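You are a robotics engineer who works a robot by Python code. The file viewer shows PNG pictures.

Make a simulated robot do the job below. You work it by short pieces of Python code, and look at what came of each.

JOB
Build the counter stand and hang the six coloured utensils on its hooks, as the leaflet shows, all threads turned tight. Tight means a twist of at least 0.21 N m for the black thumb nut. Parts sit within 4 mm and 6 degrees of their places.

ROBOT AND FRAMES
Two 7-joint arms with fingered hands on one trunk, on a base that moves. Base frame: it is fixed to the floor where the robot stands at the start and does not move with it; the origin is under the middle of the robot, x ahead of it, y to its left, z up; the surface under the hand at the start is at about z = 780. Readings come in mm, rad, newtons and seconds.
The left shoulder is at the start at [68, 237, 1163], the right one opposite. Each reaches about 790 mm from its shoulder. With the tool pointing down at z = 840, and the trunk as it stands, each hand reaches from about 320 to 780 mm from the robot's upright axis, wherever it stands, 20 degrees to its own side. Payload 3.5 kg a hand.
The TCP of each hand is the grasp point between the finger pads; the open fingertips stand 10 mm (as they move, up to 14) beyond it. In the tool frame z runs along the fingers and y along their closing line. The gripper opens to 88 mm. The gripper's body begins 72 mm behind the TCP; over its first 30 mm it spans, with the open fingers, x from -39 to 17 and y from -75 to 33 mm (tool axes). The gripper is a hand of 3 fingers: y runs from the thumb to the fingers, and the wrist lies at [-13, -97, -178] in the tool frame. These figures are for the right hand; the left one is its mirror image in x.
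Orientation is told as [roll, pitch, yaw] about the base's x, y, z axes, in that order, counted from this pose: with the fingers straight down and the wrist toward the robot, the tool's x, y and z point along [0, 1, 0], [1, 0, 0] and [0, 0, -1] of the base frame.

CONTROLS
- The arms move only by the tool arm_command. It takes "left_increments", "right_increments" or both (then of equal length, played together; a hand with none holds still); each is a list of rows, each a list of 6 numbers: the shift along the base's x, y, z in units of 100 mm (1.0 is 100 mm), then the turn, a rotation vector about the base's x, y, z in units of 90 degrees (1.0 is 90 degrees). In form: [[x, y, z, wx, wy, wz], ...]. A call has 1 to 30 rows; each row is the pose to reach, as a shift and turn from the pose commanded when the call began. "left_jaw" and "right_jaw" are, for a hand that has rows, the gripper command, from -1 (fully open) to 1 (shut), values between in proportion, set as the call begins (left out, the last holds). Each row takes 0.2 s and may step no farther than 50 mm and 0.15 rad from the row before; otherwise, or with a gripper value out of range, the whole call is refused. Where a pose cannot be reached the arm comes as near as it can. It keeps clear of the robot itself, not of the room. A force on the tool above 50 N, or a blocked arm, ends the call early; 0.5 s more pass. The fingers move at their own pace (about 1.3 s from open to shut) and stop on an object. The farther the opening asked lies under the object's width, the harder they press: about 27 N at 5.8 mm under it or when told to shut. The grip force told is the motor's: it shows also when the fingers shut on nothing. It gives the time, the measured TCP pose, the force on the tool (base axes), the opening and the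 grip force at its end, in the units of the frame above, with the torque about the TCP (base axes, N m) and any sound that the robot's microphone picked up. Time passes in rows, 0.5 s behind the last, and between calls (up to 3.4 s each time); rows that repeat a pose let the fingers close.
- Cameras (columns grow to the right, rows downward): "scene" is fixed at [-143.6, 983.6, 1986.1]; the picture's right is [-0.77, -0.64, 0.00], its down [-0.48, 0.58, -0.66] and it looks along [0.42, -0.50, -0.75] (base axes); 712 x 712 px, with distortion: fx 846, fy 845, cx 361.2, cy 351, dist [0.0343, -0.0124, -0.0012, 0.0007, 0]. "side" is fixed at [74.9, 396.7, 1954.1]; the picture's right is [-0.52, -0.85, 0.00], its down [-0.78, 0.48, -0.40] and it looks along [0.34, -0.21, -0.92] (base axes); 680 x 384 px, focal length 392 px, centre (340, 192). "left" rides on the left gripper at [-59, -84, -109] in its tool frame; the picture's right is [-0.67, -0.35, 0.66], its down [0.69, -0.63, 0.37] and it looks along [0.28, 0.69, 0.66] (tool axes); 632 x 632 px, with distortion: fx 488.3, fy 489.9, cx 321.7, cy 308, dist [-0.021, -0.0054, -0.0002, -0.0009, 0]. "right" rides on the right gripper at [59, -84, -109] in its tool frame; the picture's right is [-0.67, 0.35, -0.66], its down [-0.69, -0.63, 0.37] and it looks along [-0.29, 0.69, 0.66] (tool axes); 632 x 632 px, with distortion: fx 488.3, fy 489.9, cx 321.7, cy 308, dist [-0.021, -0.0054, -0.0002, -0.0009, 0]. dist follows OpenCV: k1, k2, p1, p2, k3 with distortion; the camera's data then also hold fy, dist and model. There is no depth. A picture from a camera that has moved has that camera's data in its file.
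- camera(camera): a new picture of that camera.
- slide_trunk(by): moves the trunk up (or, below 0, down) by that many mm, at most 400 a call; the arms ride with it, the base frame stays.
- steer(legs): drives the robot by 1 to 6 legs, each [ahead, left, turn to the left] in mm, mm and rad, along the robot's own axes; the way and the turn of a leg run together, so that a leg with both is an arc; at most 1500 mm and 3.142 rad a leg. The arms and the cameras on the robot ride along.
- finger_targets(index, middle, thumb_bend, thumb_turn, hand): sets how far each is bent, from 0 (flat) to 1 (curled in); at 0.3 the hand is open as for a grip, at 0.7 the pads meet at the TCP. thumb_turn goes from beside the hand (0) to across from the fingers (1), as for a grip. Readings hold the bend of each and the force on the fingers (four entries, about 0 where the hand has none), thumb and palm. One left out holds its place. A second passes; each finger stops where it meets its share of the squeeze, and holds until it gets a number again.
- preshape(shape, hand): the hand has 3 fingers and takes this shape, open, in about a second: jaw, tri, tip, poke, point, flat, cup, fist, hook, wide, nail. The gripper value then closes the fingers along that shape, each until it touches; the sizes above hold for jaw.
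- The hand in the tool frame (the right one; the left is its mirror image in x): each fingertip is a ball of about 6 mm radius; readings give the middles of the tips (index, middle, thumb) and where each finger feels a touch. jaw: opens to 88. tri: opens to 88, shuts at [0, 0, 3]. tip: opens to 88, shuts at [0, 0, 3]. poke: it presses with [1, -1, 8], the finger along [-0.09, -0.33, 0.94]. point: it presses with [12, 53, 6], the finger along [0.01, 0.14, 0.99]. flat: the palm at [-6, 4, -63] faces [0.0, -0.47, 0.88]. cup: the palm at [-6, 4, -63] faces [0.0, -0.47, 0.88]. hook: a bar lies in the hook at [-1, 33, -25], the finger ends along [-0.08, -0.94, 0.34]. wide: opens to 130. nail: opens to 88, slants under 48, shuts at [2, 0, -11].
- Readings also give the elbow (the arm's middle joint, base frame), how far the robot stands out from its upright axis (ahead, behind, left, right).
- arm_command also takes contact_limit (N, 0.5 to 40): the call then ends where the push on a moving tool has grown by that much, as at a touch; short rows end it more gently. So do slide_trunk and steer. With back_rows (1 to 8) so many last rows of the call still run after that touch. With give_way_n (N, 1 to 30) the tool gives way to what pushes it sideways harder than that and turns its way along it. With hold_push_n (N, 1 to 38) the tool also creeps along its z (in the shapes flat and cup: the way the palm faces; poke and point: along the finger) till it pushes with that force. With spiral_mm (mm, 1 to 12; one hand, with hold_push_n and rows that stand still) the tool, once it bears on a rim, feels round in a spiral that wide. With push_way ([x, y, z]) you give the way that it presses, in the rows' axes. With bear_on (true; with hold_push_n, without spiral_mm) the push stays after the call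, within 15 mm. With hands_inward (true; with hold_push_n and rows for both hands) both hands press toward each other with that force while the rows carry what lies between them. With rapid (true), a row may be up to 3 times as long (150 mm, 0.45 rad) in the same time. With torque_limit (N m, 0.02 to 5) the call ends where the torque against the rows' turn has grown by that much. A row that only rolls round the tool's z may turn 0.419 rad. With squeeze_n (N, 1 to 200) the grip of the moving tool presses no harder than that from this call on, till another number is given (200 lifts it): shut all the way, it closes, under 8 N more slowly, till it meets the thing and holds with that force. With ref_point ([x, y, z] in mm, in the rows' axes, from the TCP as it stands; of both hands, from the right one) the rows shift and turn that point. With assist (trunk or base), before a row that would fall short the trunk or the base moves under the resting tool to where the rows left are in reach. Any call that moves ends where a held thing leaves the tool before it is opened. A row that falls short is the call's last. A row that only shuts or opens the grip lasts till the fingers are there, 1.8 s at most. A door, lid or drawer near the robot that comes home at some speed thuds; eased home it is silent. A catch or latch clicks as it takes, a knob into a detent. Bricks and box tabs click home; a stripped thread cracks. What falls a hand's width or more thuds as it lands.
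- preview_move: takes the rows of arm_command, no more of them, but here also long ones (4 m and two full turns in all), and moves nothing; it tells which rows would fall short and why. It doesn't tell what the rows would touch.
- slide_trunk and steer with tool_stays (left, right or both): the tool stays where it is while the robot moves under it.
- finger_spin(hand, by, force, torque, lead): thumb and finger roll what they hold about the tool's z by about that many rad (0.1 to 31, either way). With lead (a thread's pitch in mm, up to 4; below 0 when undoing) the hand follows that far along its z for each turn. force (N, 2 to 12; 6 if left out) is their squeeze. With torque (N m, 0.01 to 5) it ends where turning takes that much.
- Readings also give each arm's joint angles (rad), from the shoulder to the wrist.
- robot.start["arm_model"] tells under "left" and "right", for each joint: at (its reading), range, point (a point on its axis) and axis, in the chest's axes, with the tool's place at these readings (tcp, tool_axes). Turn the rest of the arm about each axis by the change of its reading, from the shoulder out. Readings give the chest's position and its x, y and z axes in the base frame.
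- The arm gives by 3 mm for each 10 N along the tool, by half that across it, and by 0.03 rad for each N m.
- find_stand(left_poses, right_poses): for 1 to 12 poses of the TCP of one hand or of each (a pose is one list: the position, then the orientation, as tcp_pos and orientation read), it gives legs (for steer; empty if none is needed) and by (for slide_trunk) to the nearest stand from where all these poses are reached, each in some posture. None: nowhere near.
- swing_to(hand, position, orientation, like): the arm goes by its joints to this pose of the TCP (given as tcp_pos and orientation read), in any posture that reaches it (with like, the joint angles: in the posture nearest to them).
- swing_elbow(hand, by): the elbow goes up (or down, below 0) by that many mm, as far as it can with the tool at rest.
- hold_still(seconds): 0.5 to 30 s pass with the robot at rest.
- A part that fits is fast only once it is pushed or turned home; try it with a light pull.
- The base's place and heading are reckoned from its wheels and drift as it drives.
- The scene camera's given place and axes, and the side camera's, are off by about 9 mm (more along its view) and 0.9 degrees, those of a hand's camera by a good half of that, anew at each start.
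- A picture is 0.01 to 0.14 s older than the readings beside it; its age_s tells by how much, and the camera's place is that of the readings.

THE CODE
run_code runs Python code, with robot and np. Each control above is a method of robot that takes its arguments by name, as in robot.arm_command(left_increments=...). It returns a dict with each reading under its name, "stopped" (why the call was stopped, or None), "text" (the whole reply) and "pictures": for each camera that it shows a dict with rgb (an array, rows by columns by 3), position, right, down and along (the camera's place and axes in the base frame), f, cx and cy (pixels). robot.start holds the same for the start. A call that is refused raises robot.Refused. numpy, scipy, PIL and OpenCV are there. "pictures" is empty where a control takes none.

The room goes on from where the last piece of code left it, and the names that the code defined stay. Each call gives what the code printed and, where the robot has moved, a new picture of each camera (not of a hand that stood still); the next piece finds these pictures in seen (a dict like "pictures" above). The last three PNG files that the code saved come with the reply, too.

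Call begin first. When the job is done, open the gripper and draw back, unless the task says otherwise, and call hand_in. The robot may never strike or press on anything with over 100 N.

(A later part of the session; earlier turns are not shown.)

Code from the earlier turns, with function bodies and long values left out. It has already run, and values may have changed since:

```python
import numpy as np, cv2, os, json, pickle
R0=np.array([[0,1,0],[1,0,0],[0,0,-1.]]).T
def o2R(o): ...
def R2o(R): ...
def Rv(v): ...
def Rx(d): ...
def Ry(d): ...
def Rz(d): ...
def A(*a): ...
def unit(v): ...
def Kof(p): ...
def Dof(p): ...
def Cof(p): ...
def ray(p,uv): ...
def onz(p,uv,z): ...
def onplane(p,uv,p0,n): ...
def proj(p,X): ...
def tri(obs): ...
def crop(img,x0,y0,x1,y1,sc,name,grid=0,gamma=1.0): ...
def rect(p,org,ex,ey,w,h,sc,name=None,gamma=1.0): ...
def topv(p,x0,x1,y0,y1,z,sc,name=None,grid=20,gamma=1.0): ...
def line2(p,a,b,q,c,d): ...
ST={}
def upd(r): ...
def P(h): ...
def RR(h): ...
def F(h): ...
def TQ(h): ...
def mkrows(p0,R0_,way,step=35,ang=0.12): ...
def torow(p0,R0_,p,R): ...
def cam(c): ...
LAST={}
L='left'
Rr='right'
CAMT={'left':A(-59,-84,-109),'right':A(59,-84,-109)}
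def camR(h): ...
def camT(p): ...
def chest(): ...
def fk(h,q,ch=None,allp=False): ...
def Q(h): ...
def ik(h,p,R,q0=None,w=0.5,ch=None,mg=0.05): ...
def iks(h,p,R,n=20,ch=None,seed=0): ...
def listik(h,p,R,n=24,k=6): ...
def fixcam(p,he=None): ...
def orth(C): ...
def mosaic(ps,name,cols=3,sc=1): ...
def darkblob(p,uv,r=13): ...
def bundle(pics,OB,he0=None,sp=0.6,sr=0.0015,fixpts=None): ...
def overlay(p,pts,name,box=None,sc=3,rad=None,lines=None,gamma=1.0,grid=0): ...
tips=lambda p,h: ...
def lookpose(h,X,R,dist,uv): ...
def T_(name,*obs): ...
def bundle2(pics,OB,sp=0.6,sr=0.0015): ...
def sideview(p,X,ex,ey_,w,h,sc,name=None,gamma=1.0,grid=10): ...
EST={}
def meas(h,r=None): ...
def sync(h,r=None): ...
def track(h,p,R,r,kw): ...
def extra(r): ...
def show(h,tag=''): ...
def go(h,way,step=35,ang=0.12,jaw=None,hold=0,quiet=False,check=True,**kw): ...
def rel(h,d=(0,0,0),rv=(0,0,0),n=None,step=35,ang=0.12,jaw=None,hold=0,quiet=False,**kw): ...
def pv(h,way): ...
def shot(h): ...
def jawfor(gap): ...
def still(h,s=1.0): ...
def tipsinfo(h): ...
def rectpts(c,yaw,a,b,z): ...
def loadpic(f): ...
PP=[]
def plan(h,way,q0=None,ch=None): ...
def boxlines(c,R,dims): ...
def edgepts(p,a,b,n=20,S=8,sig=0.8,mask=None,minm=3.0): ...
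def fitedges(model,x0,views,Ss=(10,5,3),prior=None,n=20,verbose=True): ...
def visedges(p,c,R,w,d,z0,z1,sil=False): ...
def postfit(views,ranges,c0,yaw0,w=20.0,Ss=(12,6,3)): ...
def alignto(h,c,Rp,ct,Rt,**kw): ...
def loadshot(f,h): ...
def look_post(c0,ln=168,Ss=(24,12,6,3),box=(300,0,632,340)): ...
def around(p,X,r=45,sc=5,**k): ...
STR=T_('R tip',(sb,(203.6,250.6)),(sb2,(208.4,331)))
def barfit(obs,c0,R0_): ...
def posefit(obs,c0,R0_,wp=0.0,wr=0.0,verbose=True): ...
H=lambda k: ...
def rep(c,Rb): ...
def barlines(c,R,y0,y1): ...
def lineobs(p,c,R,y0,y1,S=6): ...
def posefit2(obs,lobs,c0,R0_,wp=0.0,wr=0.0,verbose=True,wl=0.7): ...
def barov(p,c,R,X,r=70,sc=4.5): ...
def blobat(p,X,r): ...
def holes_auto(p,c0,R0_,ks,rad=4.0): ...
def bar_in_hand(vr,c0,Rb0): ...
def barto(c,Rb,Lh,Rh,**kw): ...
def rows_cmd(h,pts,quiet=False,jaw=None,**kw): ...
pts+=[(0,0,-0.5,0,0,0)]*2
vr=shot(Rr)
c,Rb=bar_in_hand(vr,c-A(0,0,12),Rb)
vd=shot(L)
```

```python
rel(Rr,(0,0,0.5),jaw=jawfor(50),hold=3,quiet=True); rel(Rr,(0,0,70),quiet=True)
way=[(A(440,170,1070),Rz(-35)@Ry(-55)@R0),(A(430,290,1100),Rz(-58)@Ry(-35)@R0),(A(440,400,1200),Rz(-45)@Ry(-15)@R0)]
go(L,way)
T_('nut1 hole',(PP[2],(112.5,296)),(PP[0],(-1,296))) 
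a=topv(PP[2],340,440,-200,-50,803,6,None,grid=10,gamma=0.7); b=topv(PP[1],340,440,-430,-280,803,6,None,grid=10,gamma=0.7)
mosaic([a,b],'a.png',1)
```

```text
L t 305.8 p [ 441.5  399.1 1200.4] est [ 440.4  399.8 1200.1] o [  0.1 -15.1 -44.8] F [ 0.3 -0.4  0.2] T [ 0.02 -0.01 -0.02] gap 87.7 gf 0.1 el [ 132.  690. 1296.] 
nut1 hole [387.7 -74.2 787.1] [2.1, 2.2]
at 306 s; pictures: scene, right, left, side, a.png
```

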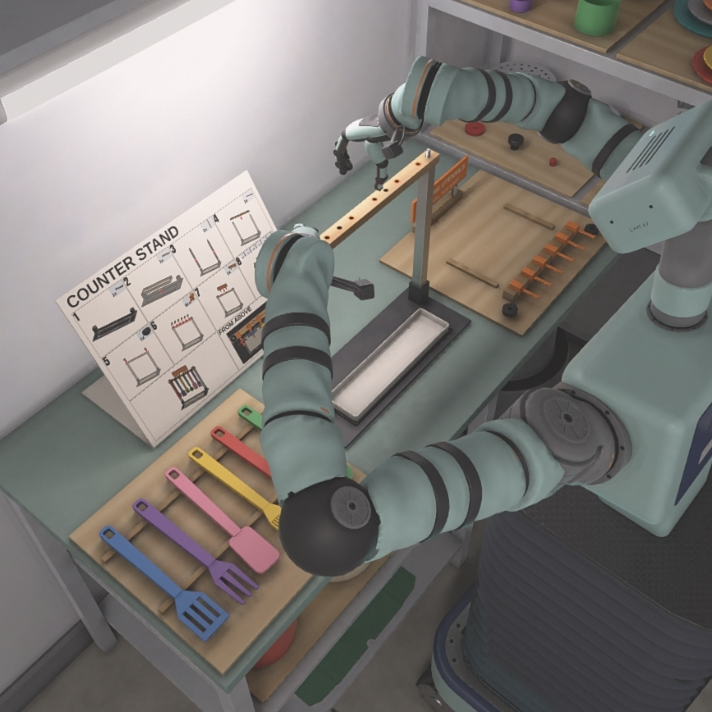

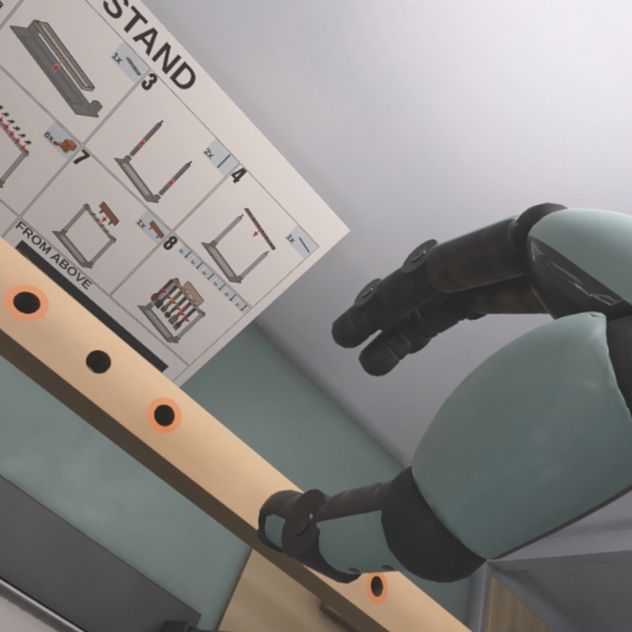

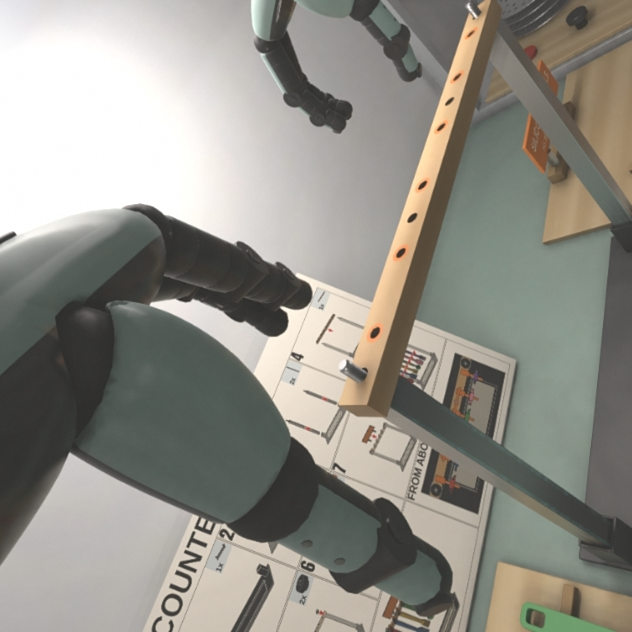

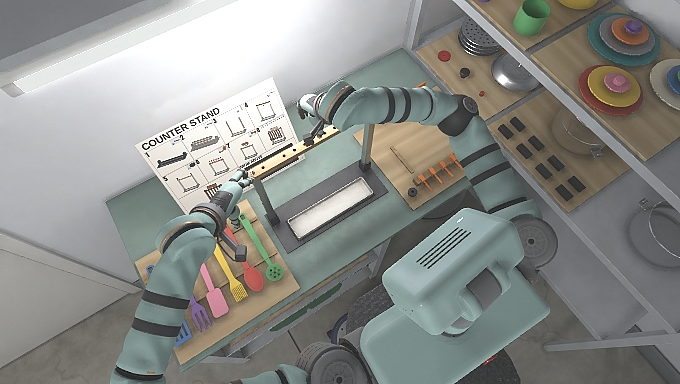

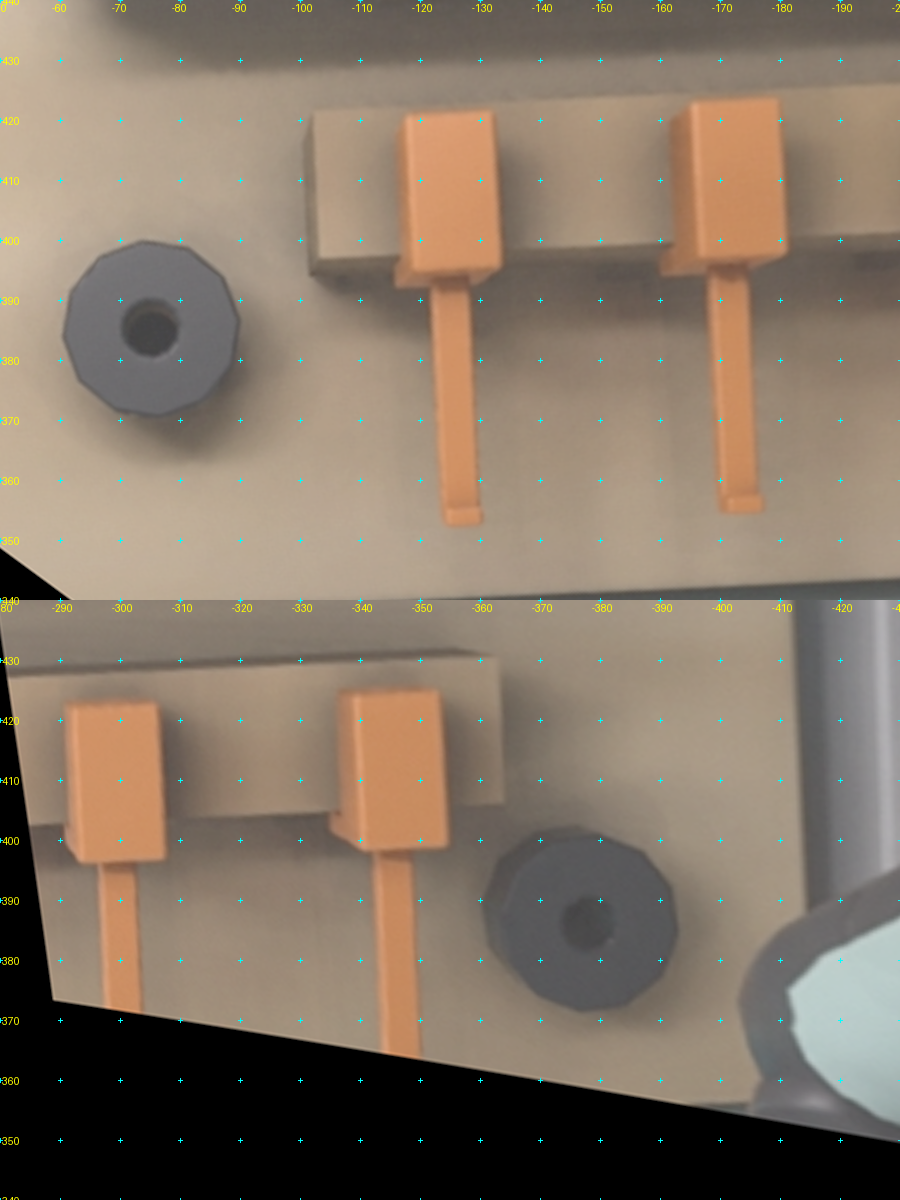

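```python
go(Rr,[(A(450,100,1200),R0),(A(445,-70,1150),R0),(A(430,-100,980),R0)],quiet=True)
r=upd(robot.preshape(shape='tip',hand=Rr)); show(Rr); tipsinfo(Rr)
NV=[]
for X,R,d,uv in [(A(390,-100,805),Rz(5)@Ry(20)@R0,200,(190,340)),(A(390,-100,805),Rz(-50)@Ry(-12)@R0,230,(150,370))]:
    p=lookpose(Rr,X,R,d,uv); print(p); plan(Rr,[(p,R)]); print(pv(Rr,(p,R)))
```

```text
R t 310.8 p [ 431.  -100.1  981.4] est [ 430.2 -100.   980.4] o [0.1 0.  0.1] F [ 0.3 -0.5 -0.4] T [ 0.    0.02 -0.04] gap 76.6 gf 0.1 el [ 161. -331. 1094.] 
   tips [[-0.5, 49.2, 2.5], [-8.7, -3.0, -37.4], [0.1, -48.9, 1.1]] ff [0.0, 0.0, 0.1, 0.0, 0.1, 0.0] bend [0.32, 0.91, 0.35, 0.99]
[ 388.234 -131.938  878.149]
[ 388. -132.  878.] [ 0.4   1.24 -0.39  2.15  1.57 -1.7   1.23] err 0.0 el [ 138. -331. 1066.] wr [ 359. -147. 1078.]
every row is in reach
right fingertips at the last pose, as now bent (base frame): [[432.0, -128.0, 859.0], [398.0, -139.0, 914.0], [340.0, -136.0, 894.0]]
[335.352 -82.674 900.168]
[335. -83. 900.] [-0.06 -0.35 -0.22  2.46 -0.42 -1.9   1.1 ] err 11.1 el [ 22.  51. 881.] wr [ 252.   18. 1049.]
right hand would fall short: row 3, 4, 5, 6 (row 3: joint 4 at its end (1 is at the shoulder); short by 17.0 mm and 0.122 rad; the last pose is in reach with the trunk moved by 50.0 mm; with assist the robot looks for a place from which the rows are in reach)
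right fingertips at the last pose, as now bent (base frame): [[365.0, -119.0, 908.0], [322.0, -78.0, 937.0], [303.0, -45.0, 888.0]]
at 311 s; pictures: scene, right, side
```

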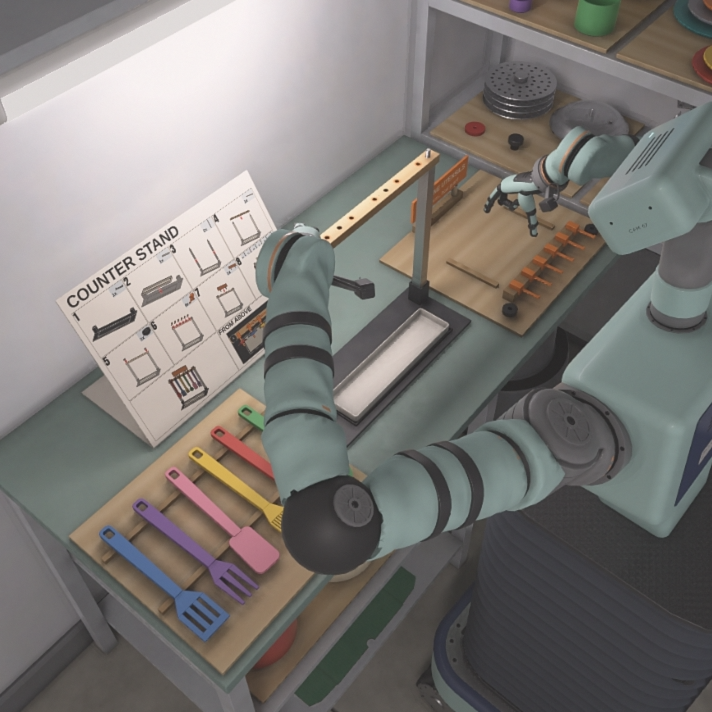

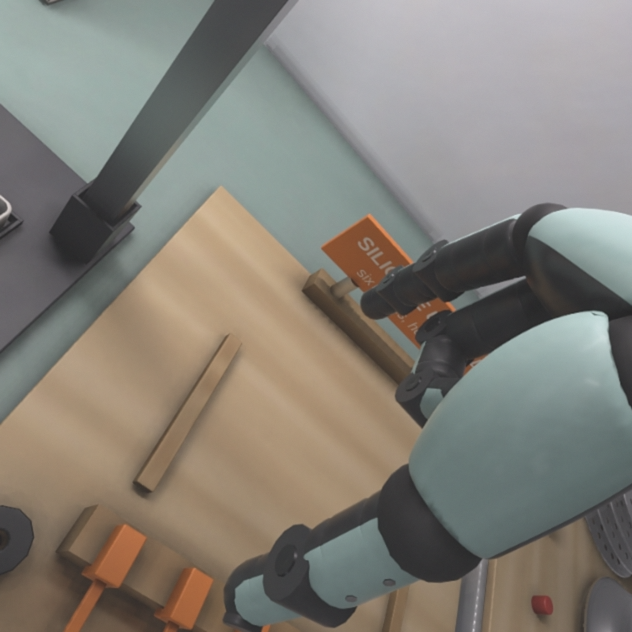

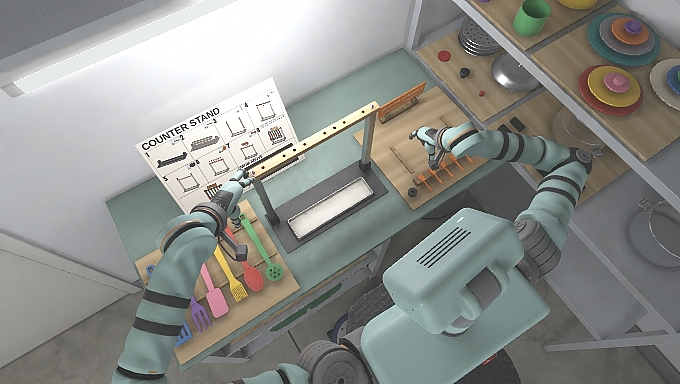

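```python
R=Rz(5)@Ry(20)@R0; p=lookpose(Rr,A(390,-100,805),R,215,(190,340))
go(Rr,(p,R),hold=2); NV=[shot(Rr)]
R=Rz(-92)@Ry(-30)@R0
p=lookpose(L,A(388,-90,805),R,270,(530,270)); print(p,p+R@CAMT[L])
way=[(A(430,330,1100),Rz(-70)@Ry(-25)@R0),(A(430,200,950),R),(p,R)]; plan(L,way); print(pv(L,way))
```

```text
R t 314.4 p [ 383.9 -128.3  890.7] est [ 384.5 -129.5  892.1] o [ 0.1 19.8  5.3] F [ 0.1 -0.4  0.4] T [0.01 0.   0.  ] gap 75.4 gf 0.0 el [ 138. -334. 1080.] 
[465.535  24.014 875.008] [411.011 153.242 927.405]
[ 430.  330. 1100.] [ 1.6   1.61 -1.42  2.15  2.66 -0.54 -0.71] err 0.0 el [ 182.  686. 1259.] wr [ 386.  487. 1220.]
[430. 200. 950.] [ 1.24  1.   -1.32  1.82  2.68 -0.59 -1.17] err 0.0 el [ 297.  606. 1126.] wr [ 449.  372. 1056.]
[466.  24. 875.] [ 1.29  0.37 -1.39  1.23  2.6  -0.53 -1.21] err 0.0 el [ 345.  434. 1063.] wr [484. 196. 981.]
every row is in reach
left fingertips at the last pose, as now bent (base frame): [[459.0, -20.0, 898.0], [473.0, -22.0, 897.0], [467.0, 66.0, 849.0]]
at 315 s; pictures: scene, right, side
```

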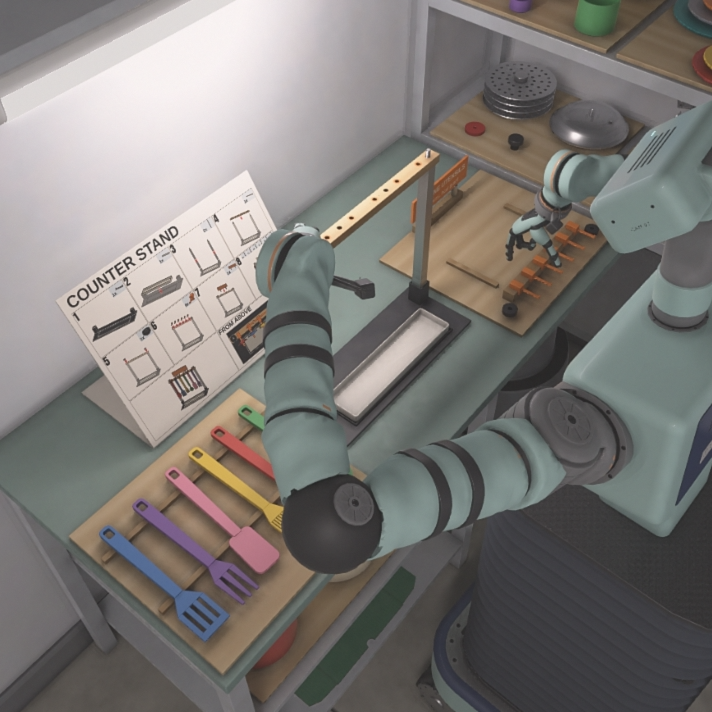

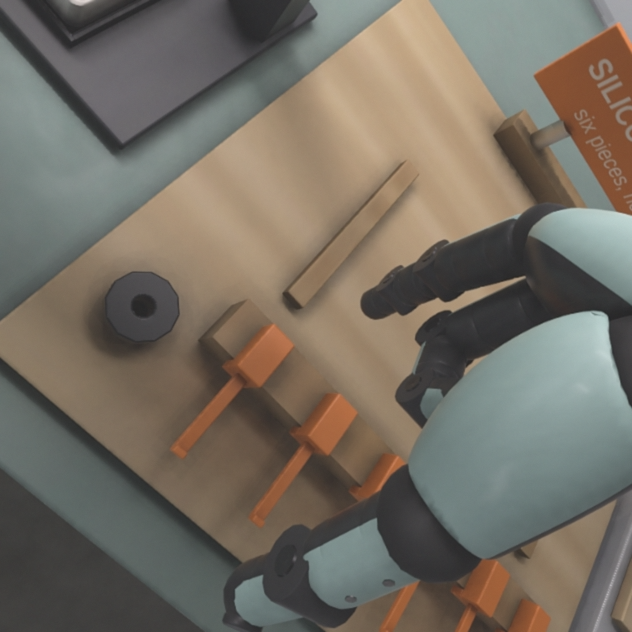

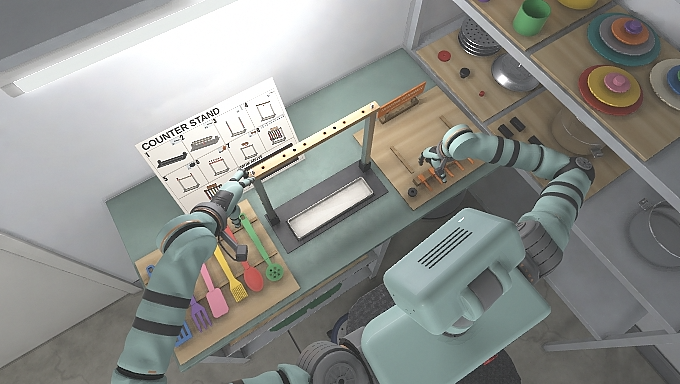

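```python
lib8=r'''
OBST={'postL':(A(533,348,790),A(533,348,1140),15),'postR':(A(544,5,790),A(544,5,1140),15),'bar':(A(533,362,1116),A(546,-10,1116),15)}
def segd(X,a,b):
    t=np.clip((X-a)@(b-a)/((b-a)@(b-a)),0,1); return np.linalg.norm(X-(a+t[:,None]*(b-a)),axis=1)
def spheres(h,q,p,R,fingers=True):
    pts=fk(h,q,allp=True)[2]; m=1 if h==Rr else -1; S=[]
    for t in np.linspace(0,1,6): S.append(('uarm',pts[1]+(pts[3]-pts[1])*t,58))
    for t in np.linspace(0,1,7): S.append(('farm',pts[3]+(pts[5]-pts[3])*t,55))
    S.append(('wrist',pts[5],68))
    for nm,v,r in [('flange',(-10,-60,-128),42),('cam',(62,-92,-118),25),('palm',(-2,-20,-95),27),('palm',(-2,15,-75),25),('thumb',(0,-30,-60),17)]:
        S.append((nm,p+R@A(v[0]*m,v[1],v[2]),r))
    if fingers:
        for t in ST[h+'_fingertips']:
            S.append(('tip',p+R@A(*t),7))
            if t[2]>-20: S.append(('fing',p+R@A(t[0]*1.5,np.sign(t[1])*(abs(t[1])*0.55+24),-25),10))
    return S
def clear(h,way,fingers=True,thr=25,verbose=True):
    if isinstance(way,tuple): way=[way]
    p0,R0_=EST[h]; q=Q(h); w=[];Rc=R0_
    for p,R in way:
        Rc=Rc if R is None else R; w.append((np.array(p,float),Rc))
    best={}
    for a,B in mkrows(p0,R0_,w,25,0.15):
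        q,e=ik(h,a,B,q,w=2); S=spheres(h,q,a,B,fingers); X=np.array([s[1] for s in S]); r=np.array([s[2] for s in S])
        D={k:segd(X,u,v)-r-rr for k,(u,v,rr) in OBST.items()}
        D['shelf']=X[:,1]+430-r
        D['leaflet']=np.where((X[:,1]>120)&(X[:,1]<620)&(X[:,2]<1090),(X-A(665,0,785))@A(-0.86,0,0.51)-r,999)
        D['table']=np.where((X[:,0]>260)&(r>20),X[:,2]-825-r,999)
        for k,d in D.items():
            i=np.argmin(d)
            if k not in best or d[i]<best[k][0]: best[k]=(round(float(d[i])),S[i][0],a.round().tolist())
    low={k:v for k,v in best.items() if v[0]<thr}
    if verbose and low: print('   clear',h,low)
    return min(v[0] for v in best.values())
def sgo(h,way,mn=10,fingers=True,**kw):
    c=clear(h,way,fingers)
    if c<mn: raise RuntimeError('too close: %s'%c)
    return go(h,way,**kw)
'''
open('lib8.py','w').write(lib8); exec(lib8)
R=Rz(-80)@Ry(-30)@R0
p=lookpose(L,A(388,-90,805),R,280,(530,270)); print(p,p+R@CAMT[L])
way=[(A(410,330,1120),Rz(-60)@Ry(-20)@R0),(A(400,200,960),Rz(-72)@Ry(-30)@R0),(p,R)]; plan(L,way)
sgo(L,way,hold=2); NV.append(shot(L))
sideview(NV[1],A(390,-75,805),[-1,0,0],[0,0,-1],130,70,9,'a.png',gamma=0.7,grid=5)
sideview(NV[1],A(390,-125,805),[-1,0,0],[0,0,-1],130,70,9,'b.png',gamma=0.7,grid=5)
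```

```text
[439.18   46.492 879.567] [358.981 161.56  931.963]
[ 410.  330. 1120.] [ 1.87  1.68 -1.58  2.3   2.18 -0.51 -0.07] err 0.0 el [ 160.  685. 1285.] wr [ 345.  468. 1254.]
[400. 200. 960.] [ 1.16  1.11 -1.31  2.2   0.95 -0.27  0.49] err 0.0 el [ 271.  635. 1128.] wr [ 359.  368. 1066.]
[439.  46. 880.] [ 1.37  0.53 -1.59  1.6   0.96 -0.03  0.38] err 0.0 el [ 351.  474. 1096.] wr [422. 219. 985.]
 L t 321.5 p [438.5  46.  879.6] est [439.   46.4 879.6] o [  0.1 -30.1 -80. ] F [0.2 0.2 0. ] T [-0.01 -0.02  0.02] gap 87.7 gf 0.1 el [ 349.  479. 1095.]
at 322 s; pictures: scene, left, side, a.png, b.png
```

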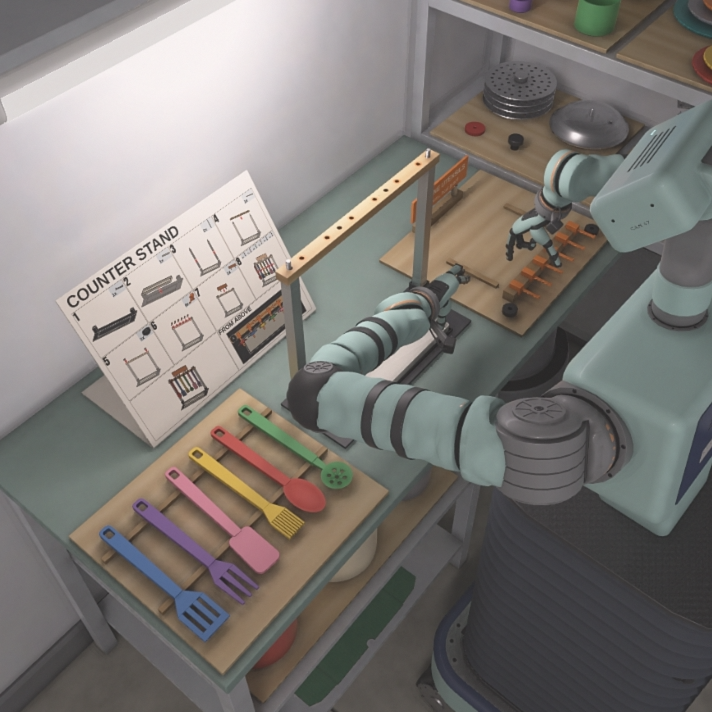

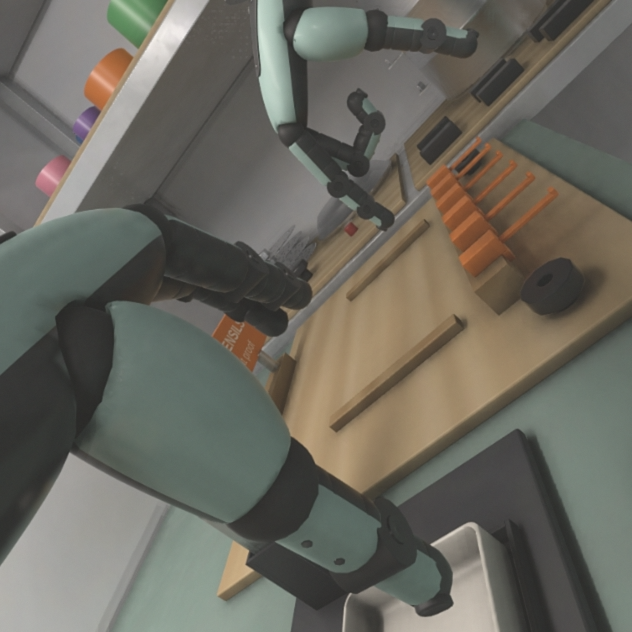

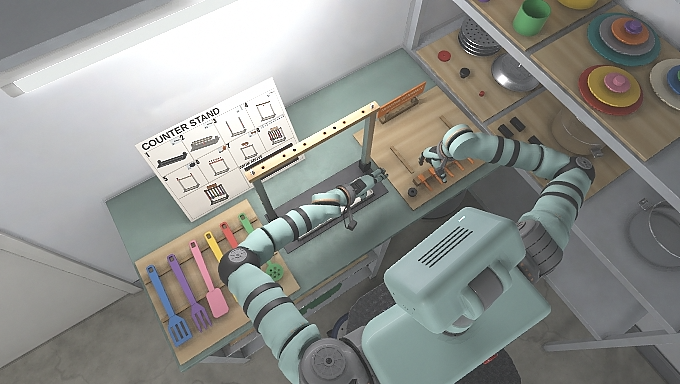

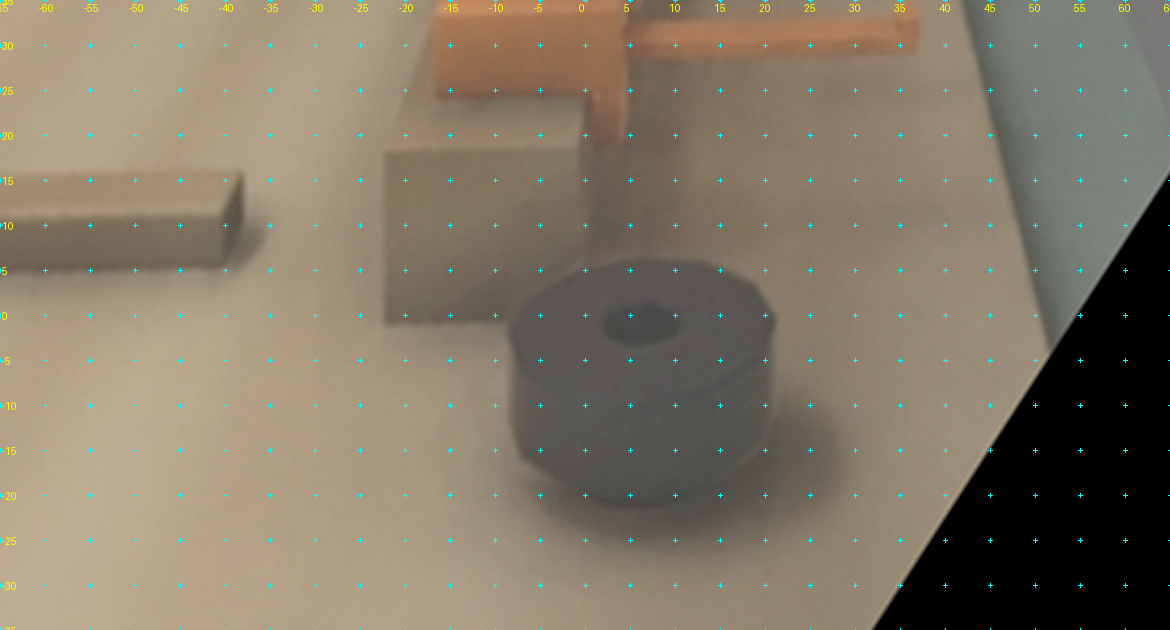

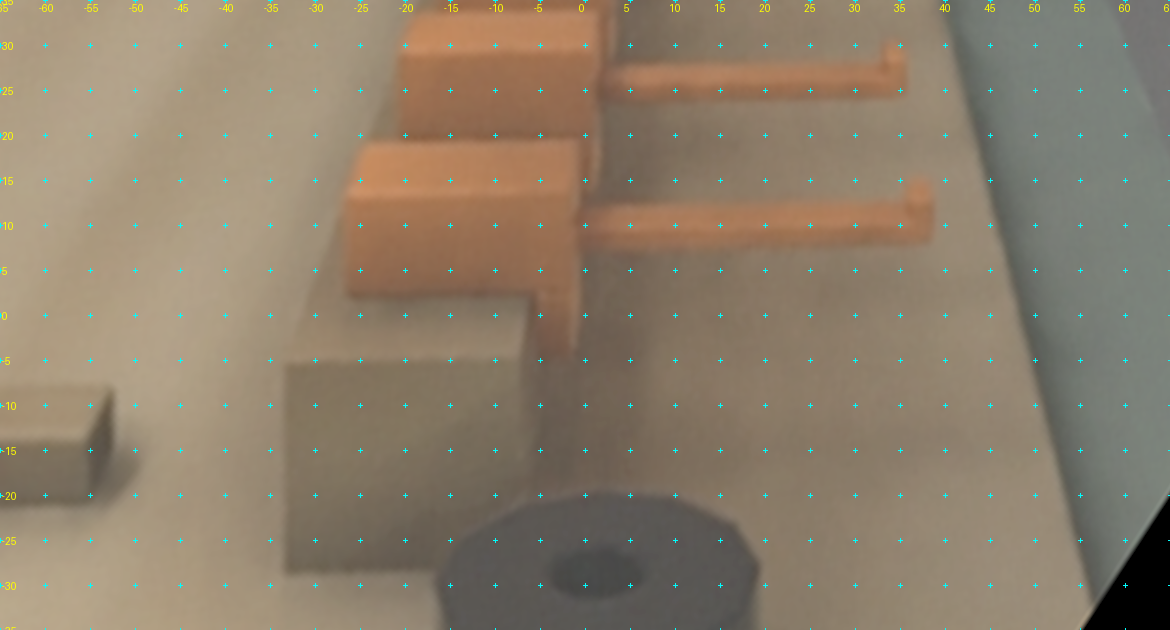

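```python
uvL=proj(NV[1],A(390-6.3,-75,805-0.9))
N1=T_('nut1',(NV[0],(143,306)),(NV[1],uvL))
topv(NV[0],360,430,-140,-50,804,10,'a.png',grid=5,gamma=0.6)
topv(NV[0],345,430,-200,-105,820,10,'b.png',grid=5,gamma=0.8)
```

```text
nut1 [384.5 -75.6 803.9] [1.9, 1.6]
at 322 s; pictures: a.png, b.png
```

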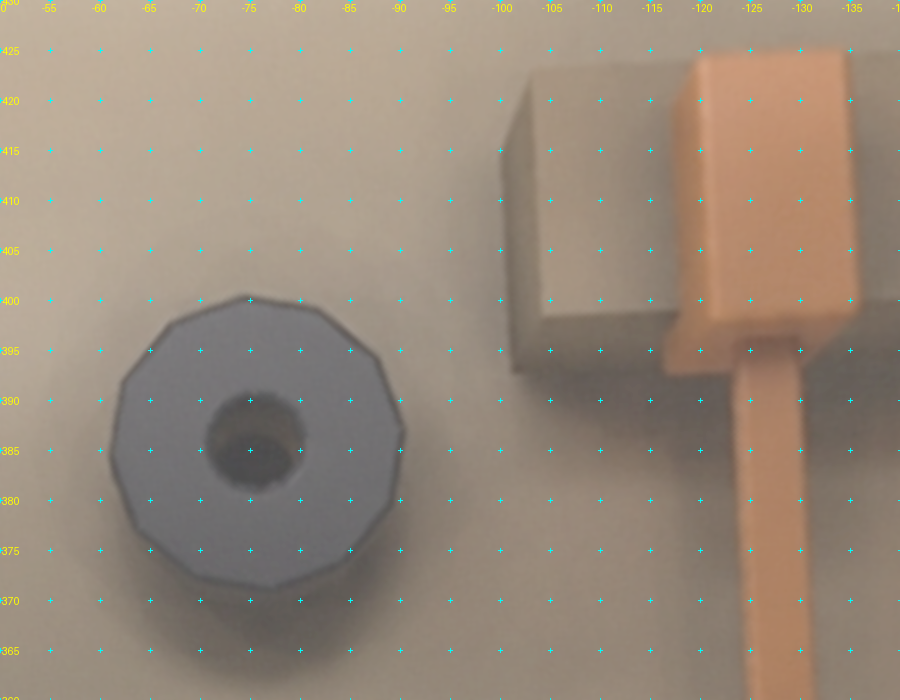

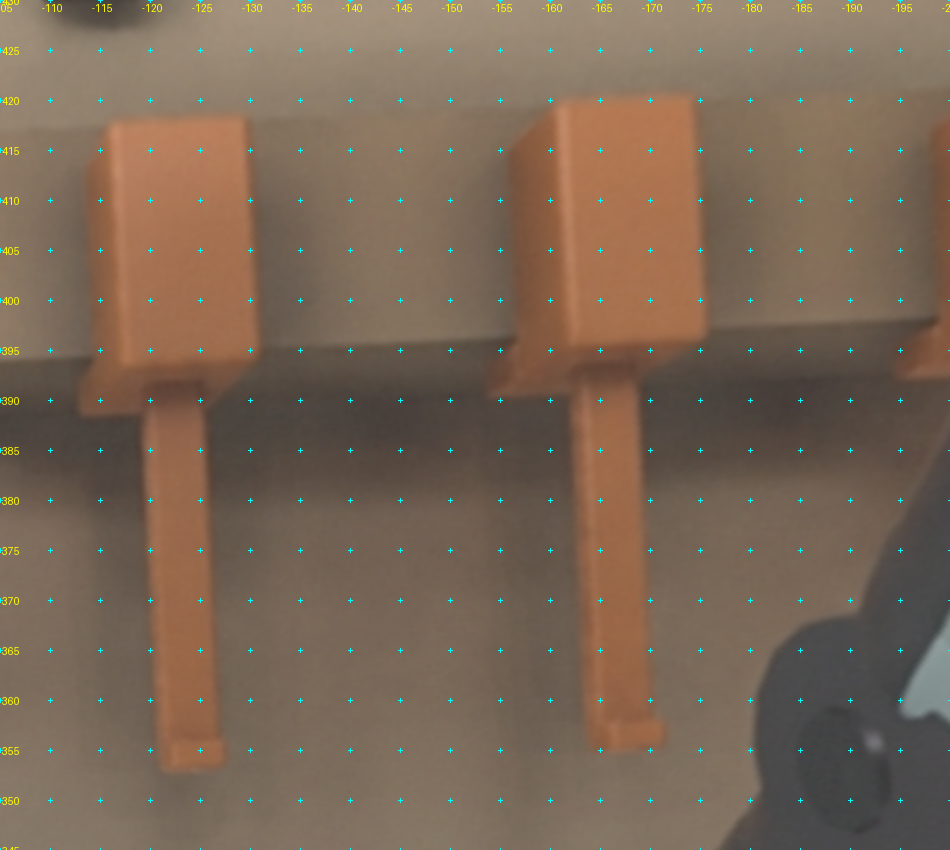

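```python
R=Rz(19)@R0
go(Rr,[(A(385.3,-75.5,870),R),(A(385.3,-75.5,825),R)],jaw=jawfor(44),hold=3); tipsinfo(Rr)
r=go(Rr,(A(385.3,-75.5,801.8),R),step=3,contact_limit=3)
vr=shot(Rr); vl=shot(L)
tp=[vr['tcp']+vr['Rm']@t for t in vr['tips']]; print(np.round(tp,1))
sideview(vl,A(385,-75,810),[-1,0,0],[0,0,-1],130,90,8,'a.png',gamma=0.7,grid=5)
```

```text
R t 326.0 p [384.6 -75.4 823.5] est [385.1 -75.5 824.6] o [-0.1  0.1 18.8] F [ 0.  -0.3 -0.9] T [0.   0.01 0.01] gap 43.6 gf 0.0 el [  78. -303.  990.] 
   tips [[0.6, 27.7, 4.1], [-7.0, -3.1, -38.4], [-0.4, -27.5, 3.3]] ff [0.0, 0.0, 0.0, 0.0, 0.1, 0.0] bend [0.49, 0.93, 0.51, 1.0]
 R t 328.1 p [384.9 -77.6 801.9] est [385.2 -76.  801.8] o [-0.1  0.1 18.8] F [-0.7 -0.1  0. ] T [ 0.01 -0.01  0.  ] gap 43.6 gf 0.0 el [  73. -296.  983.] 
[[411.3 -67.3 798.4]
 [384.6 -84.3 840.9]
 [357.8 -86.6 798.2]]
at 328 s; pictures: scene, right, side, a.png
```

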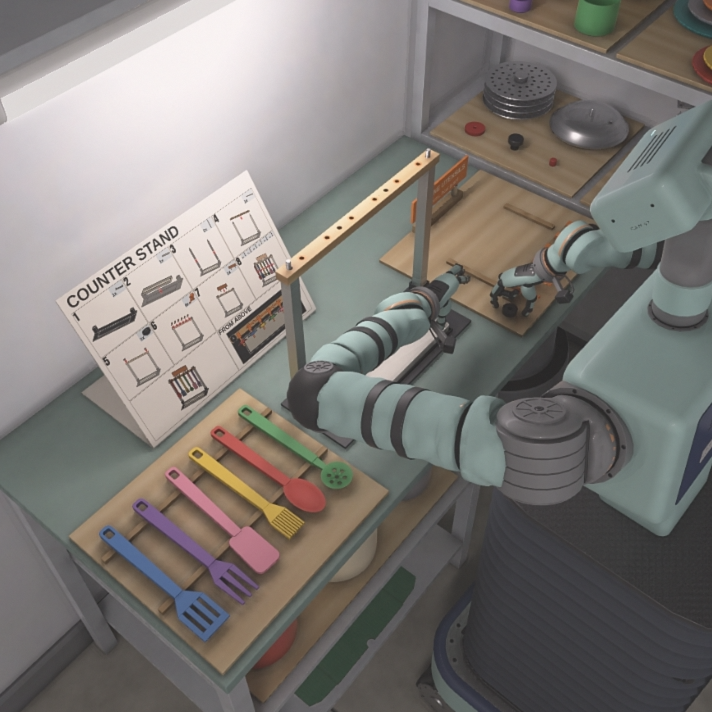

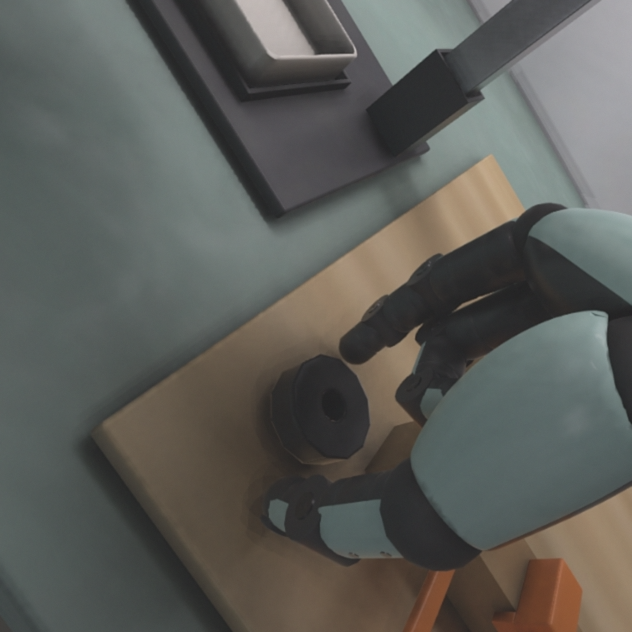

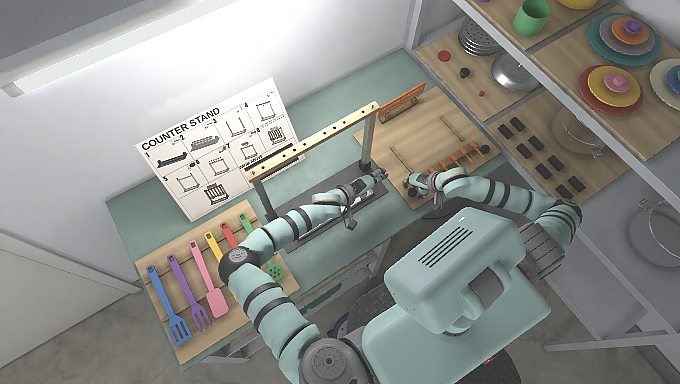

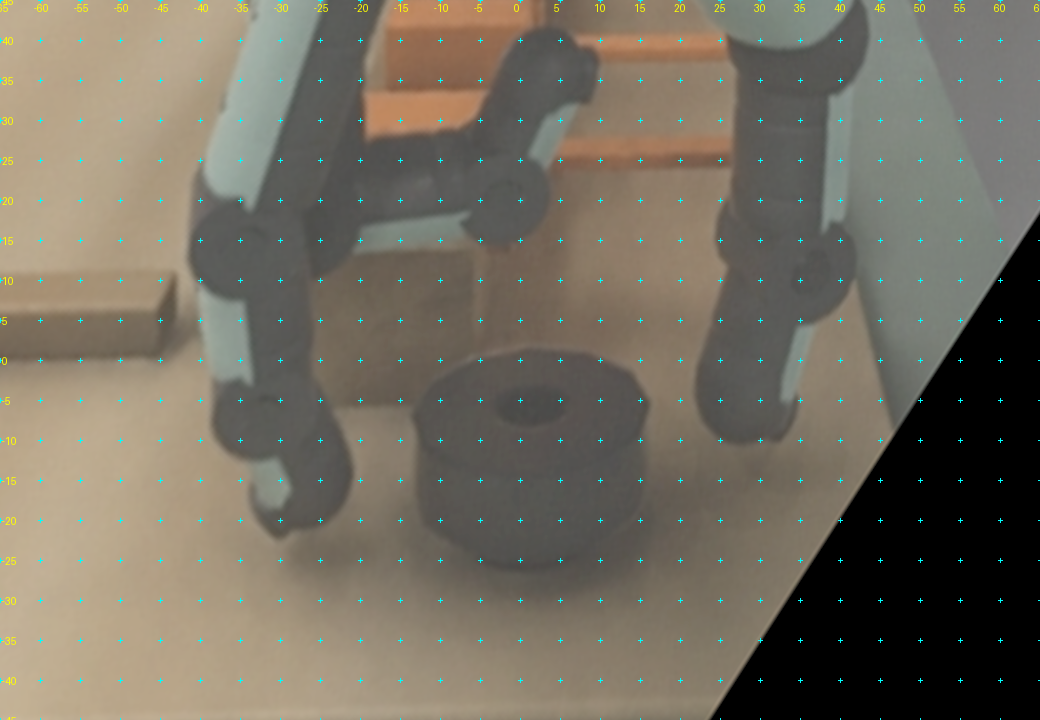

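```python
def intool(p,X): return p['Rm'].T@(X-p['tcp'])
Xn=onz(vr,(334,404),804); o=intool(vr,Xn); print(Xn,o)
if abs(o[0])>1.0: rel(Rr,vr['Rm']@A(o[0],0,0)*1.0,n=2,hold=1)
rel(Rr,jaw=1,hold=5,squeeze_n=8); tipsinfo(Rr)
vr0=shot(Rr)
rel(Rr,(0,0,40),n=5); tipsinfo(Rr)
vr=shot(Rr); vl=shot(L)
a=crop(vr0,240,320,420,500,3.5,None,grid=10,gamma=0.55); b=crop(vr,240,320,420,500,3.5,None,grid=10,gamma=0.55); mosaic([a,b],'b.png',2)
sideview(vl,vr['tcp'],[-1,0,0],[0,0,-1],100,60,9,'a.png',gamma=0.7,grid=5)
```

```text
[385.106 -75.067 804.   ] [ 1.636  0.41  -1.491]
 R t 328.9 p [385.3 -75.1 802.3] est [384.8 -74.6 801.9] o [-0.1  0.1 18.8] F [-0.2 -0.1  0.4] T [0. 0. 0.] gap 43.6 gf 0.0 el [  71. -300.  980.] 
 R t 331.2 p [385.3 -75.1 802.3] est [384.9 -74.7 802. ] o [-0.1  0.1 18.8] F [1.  0.1 0.3] T [ 0.    0.03 -0.01] gap 24.1 gf 7.7 el [  71. -300.  980.] 
   tips [[0.7, 18.0, 3.1], [-7.1, -3.2, -47.8], [0.6, -19.2, 1.3]] ff [7.4, 0.0, 0.0, 0.1, 7.4, 0.0] bend [0.59, 1.0, 0.58, 1.0]
 R t 332.6 p [384.5 -74.  842.5] est [384.8 -74.6 842.1] o [-0.1  0.1 18.8] F [-0.5 -0.1  0.5] T [-0.01  0.02 -0.02] gap 24.1 gf 8.0 el [  84. -307.  998.] 
   tips [[0.7, 18.0, 3.1], [-7.4, -1.9, -50.3], [0.6, -19.2, 1.3]] ff [7.5, 0.0, 0.0, 0.1, 7.4, 0.0] bend [0.59, 1.0, 0.58, 1.0]
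at 333 s; pictures: scene, right, side, b.png, a.png
```

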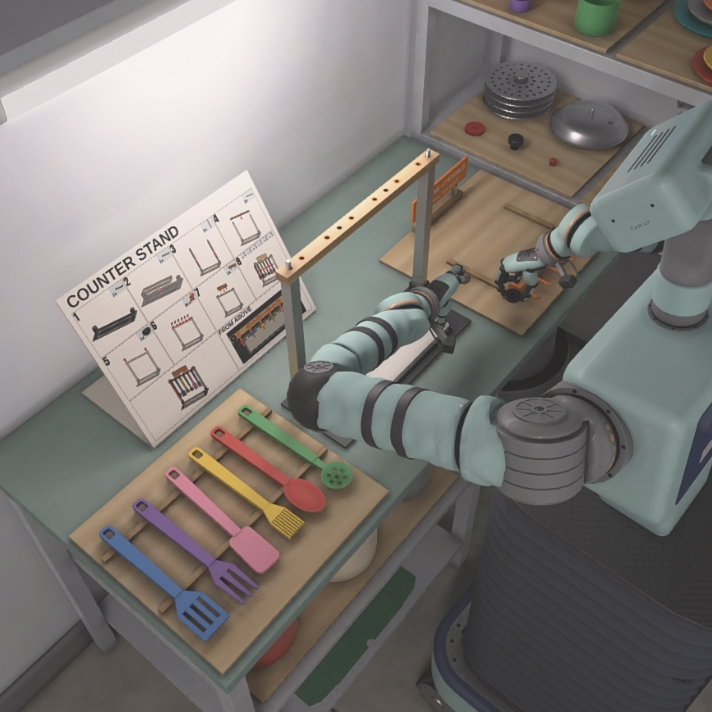

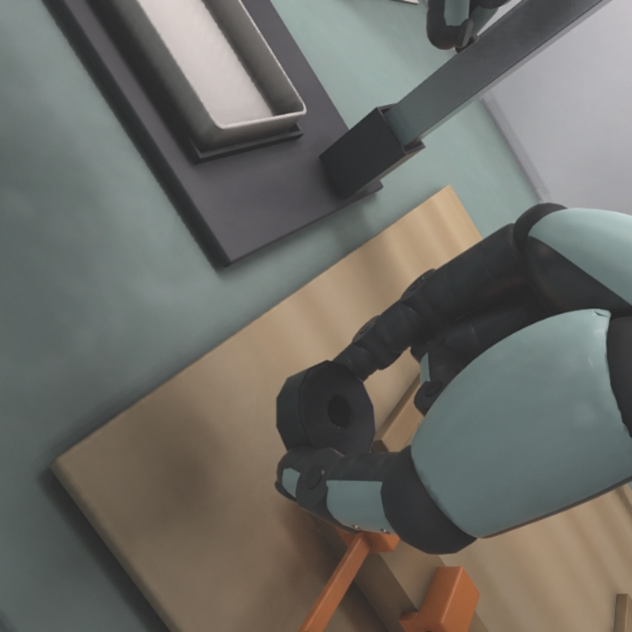

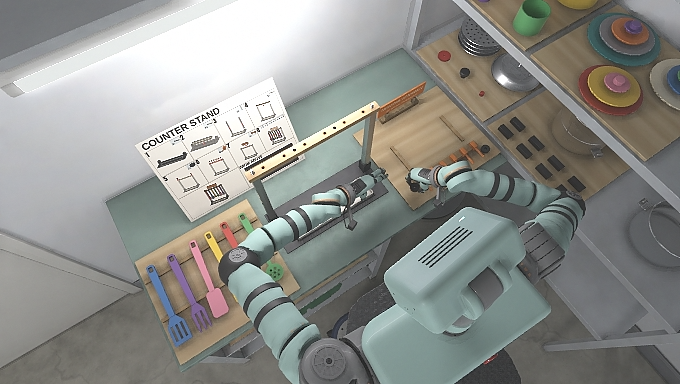

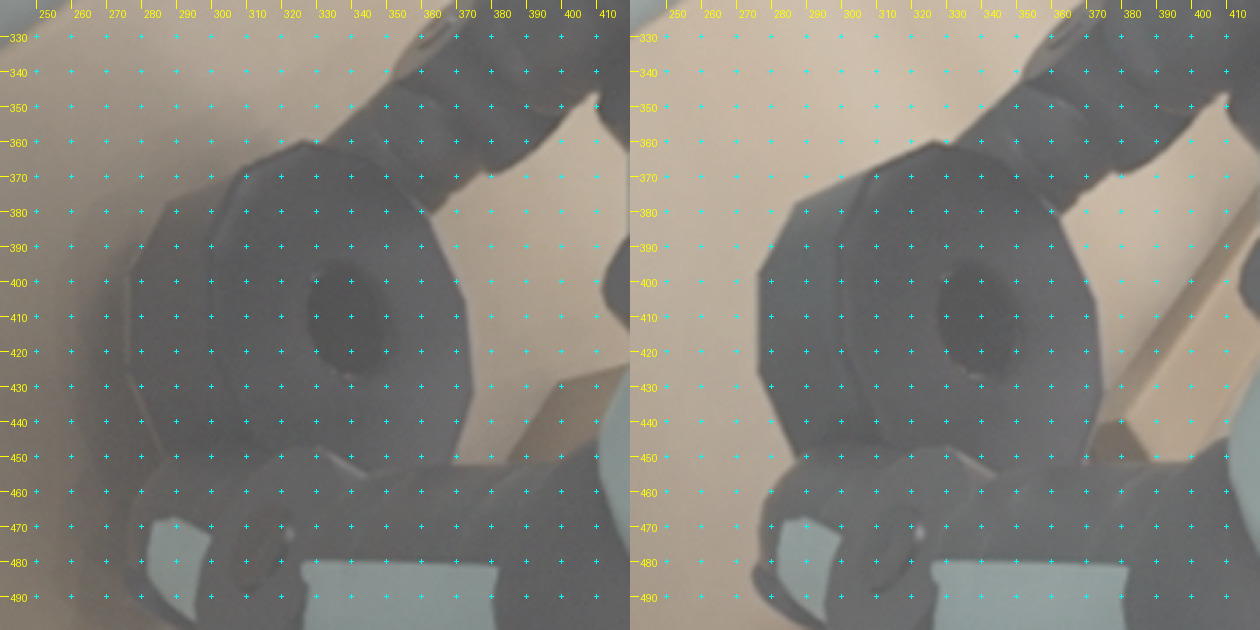

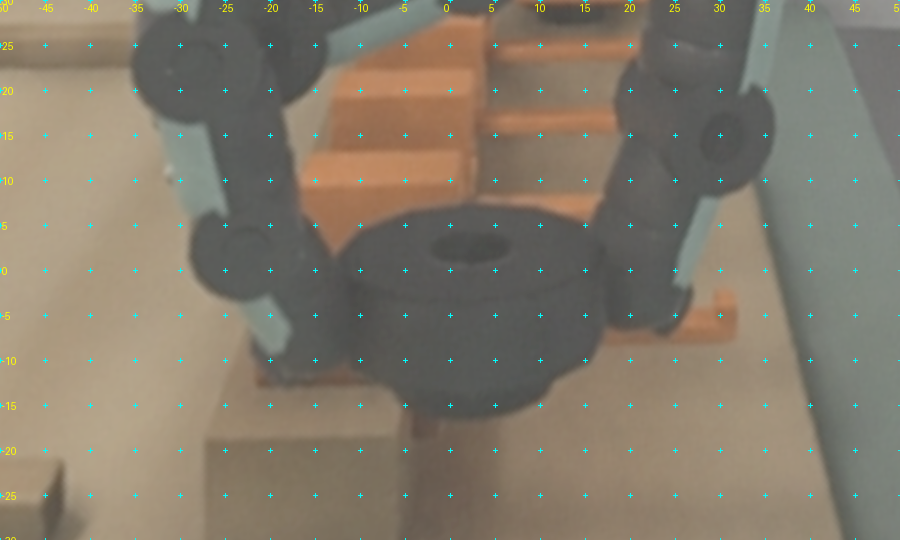

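```python
NT=intool(vr0,onz(vr0,(339,410.5),804)); print('nut top in tool',NT)
R=Rz(-62)@Ry(-40)@R0
p=lookpose(L,A(533,347,1140),R,290,(480,220)); print(p,p+R@CAMT[L])
sgo(L,[(A(400,200,960),Rz(-72)@Ry(-30)@R0),(A(410,340,1120),Rz(-60)@Ry(-20)@R0),(A(430,480,1180),None),(p,R)],hold=2)
R=Rz(19)@R0
sgo(Rr,[(A(420,-70,950),R),(A(450,0,1200),R),(A(490,250,1215),R),(A(533.3,347.3,1205),R),(A(533.3,347.3,1185),R)],hold=2)
vr=shot(Rr); vl=shot(L)
mosaic([around(vr,A(533,347,1138),r=50,sc=6,gamma=0.8),around(vl,A(533,347,1150),r=50,sc=6,gamma=0.8)],'a.png',2)
```

```text
nut top in tool [-0.578 -0.205 -1.706]
[ 527.11   519.328 1157.25 ] [ 411.913  610.307 1186.755]
 L t 339.8 p [ 526.5  518.4 1157.7] est [ 527.   519.1 1157.4] o [ -0.1 -39.9 -62. ] F [ 0.  -0.3 -0.3] T [-0.03 -0.03 -0.03] gap 87.7 gf 0.0 el [ 221.  658. 1062.] 
   clear right {'postL': (24, 'tip', [533.0, 347.0, 1185.0])}
 R t 346.4 p [ 532.2  348.9 1183.7] est [ 533.   347.7 1184.7] o [-0.2 -0.1 19.3] F [-0.1 -0.2  0. ] T [0.01 0.   0.03] gap 23.3 gf 8.0 el [ 340.   54. 1260.]
at 346 s; pictures: scene, right, left, side, a.png
```

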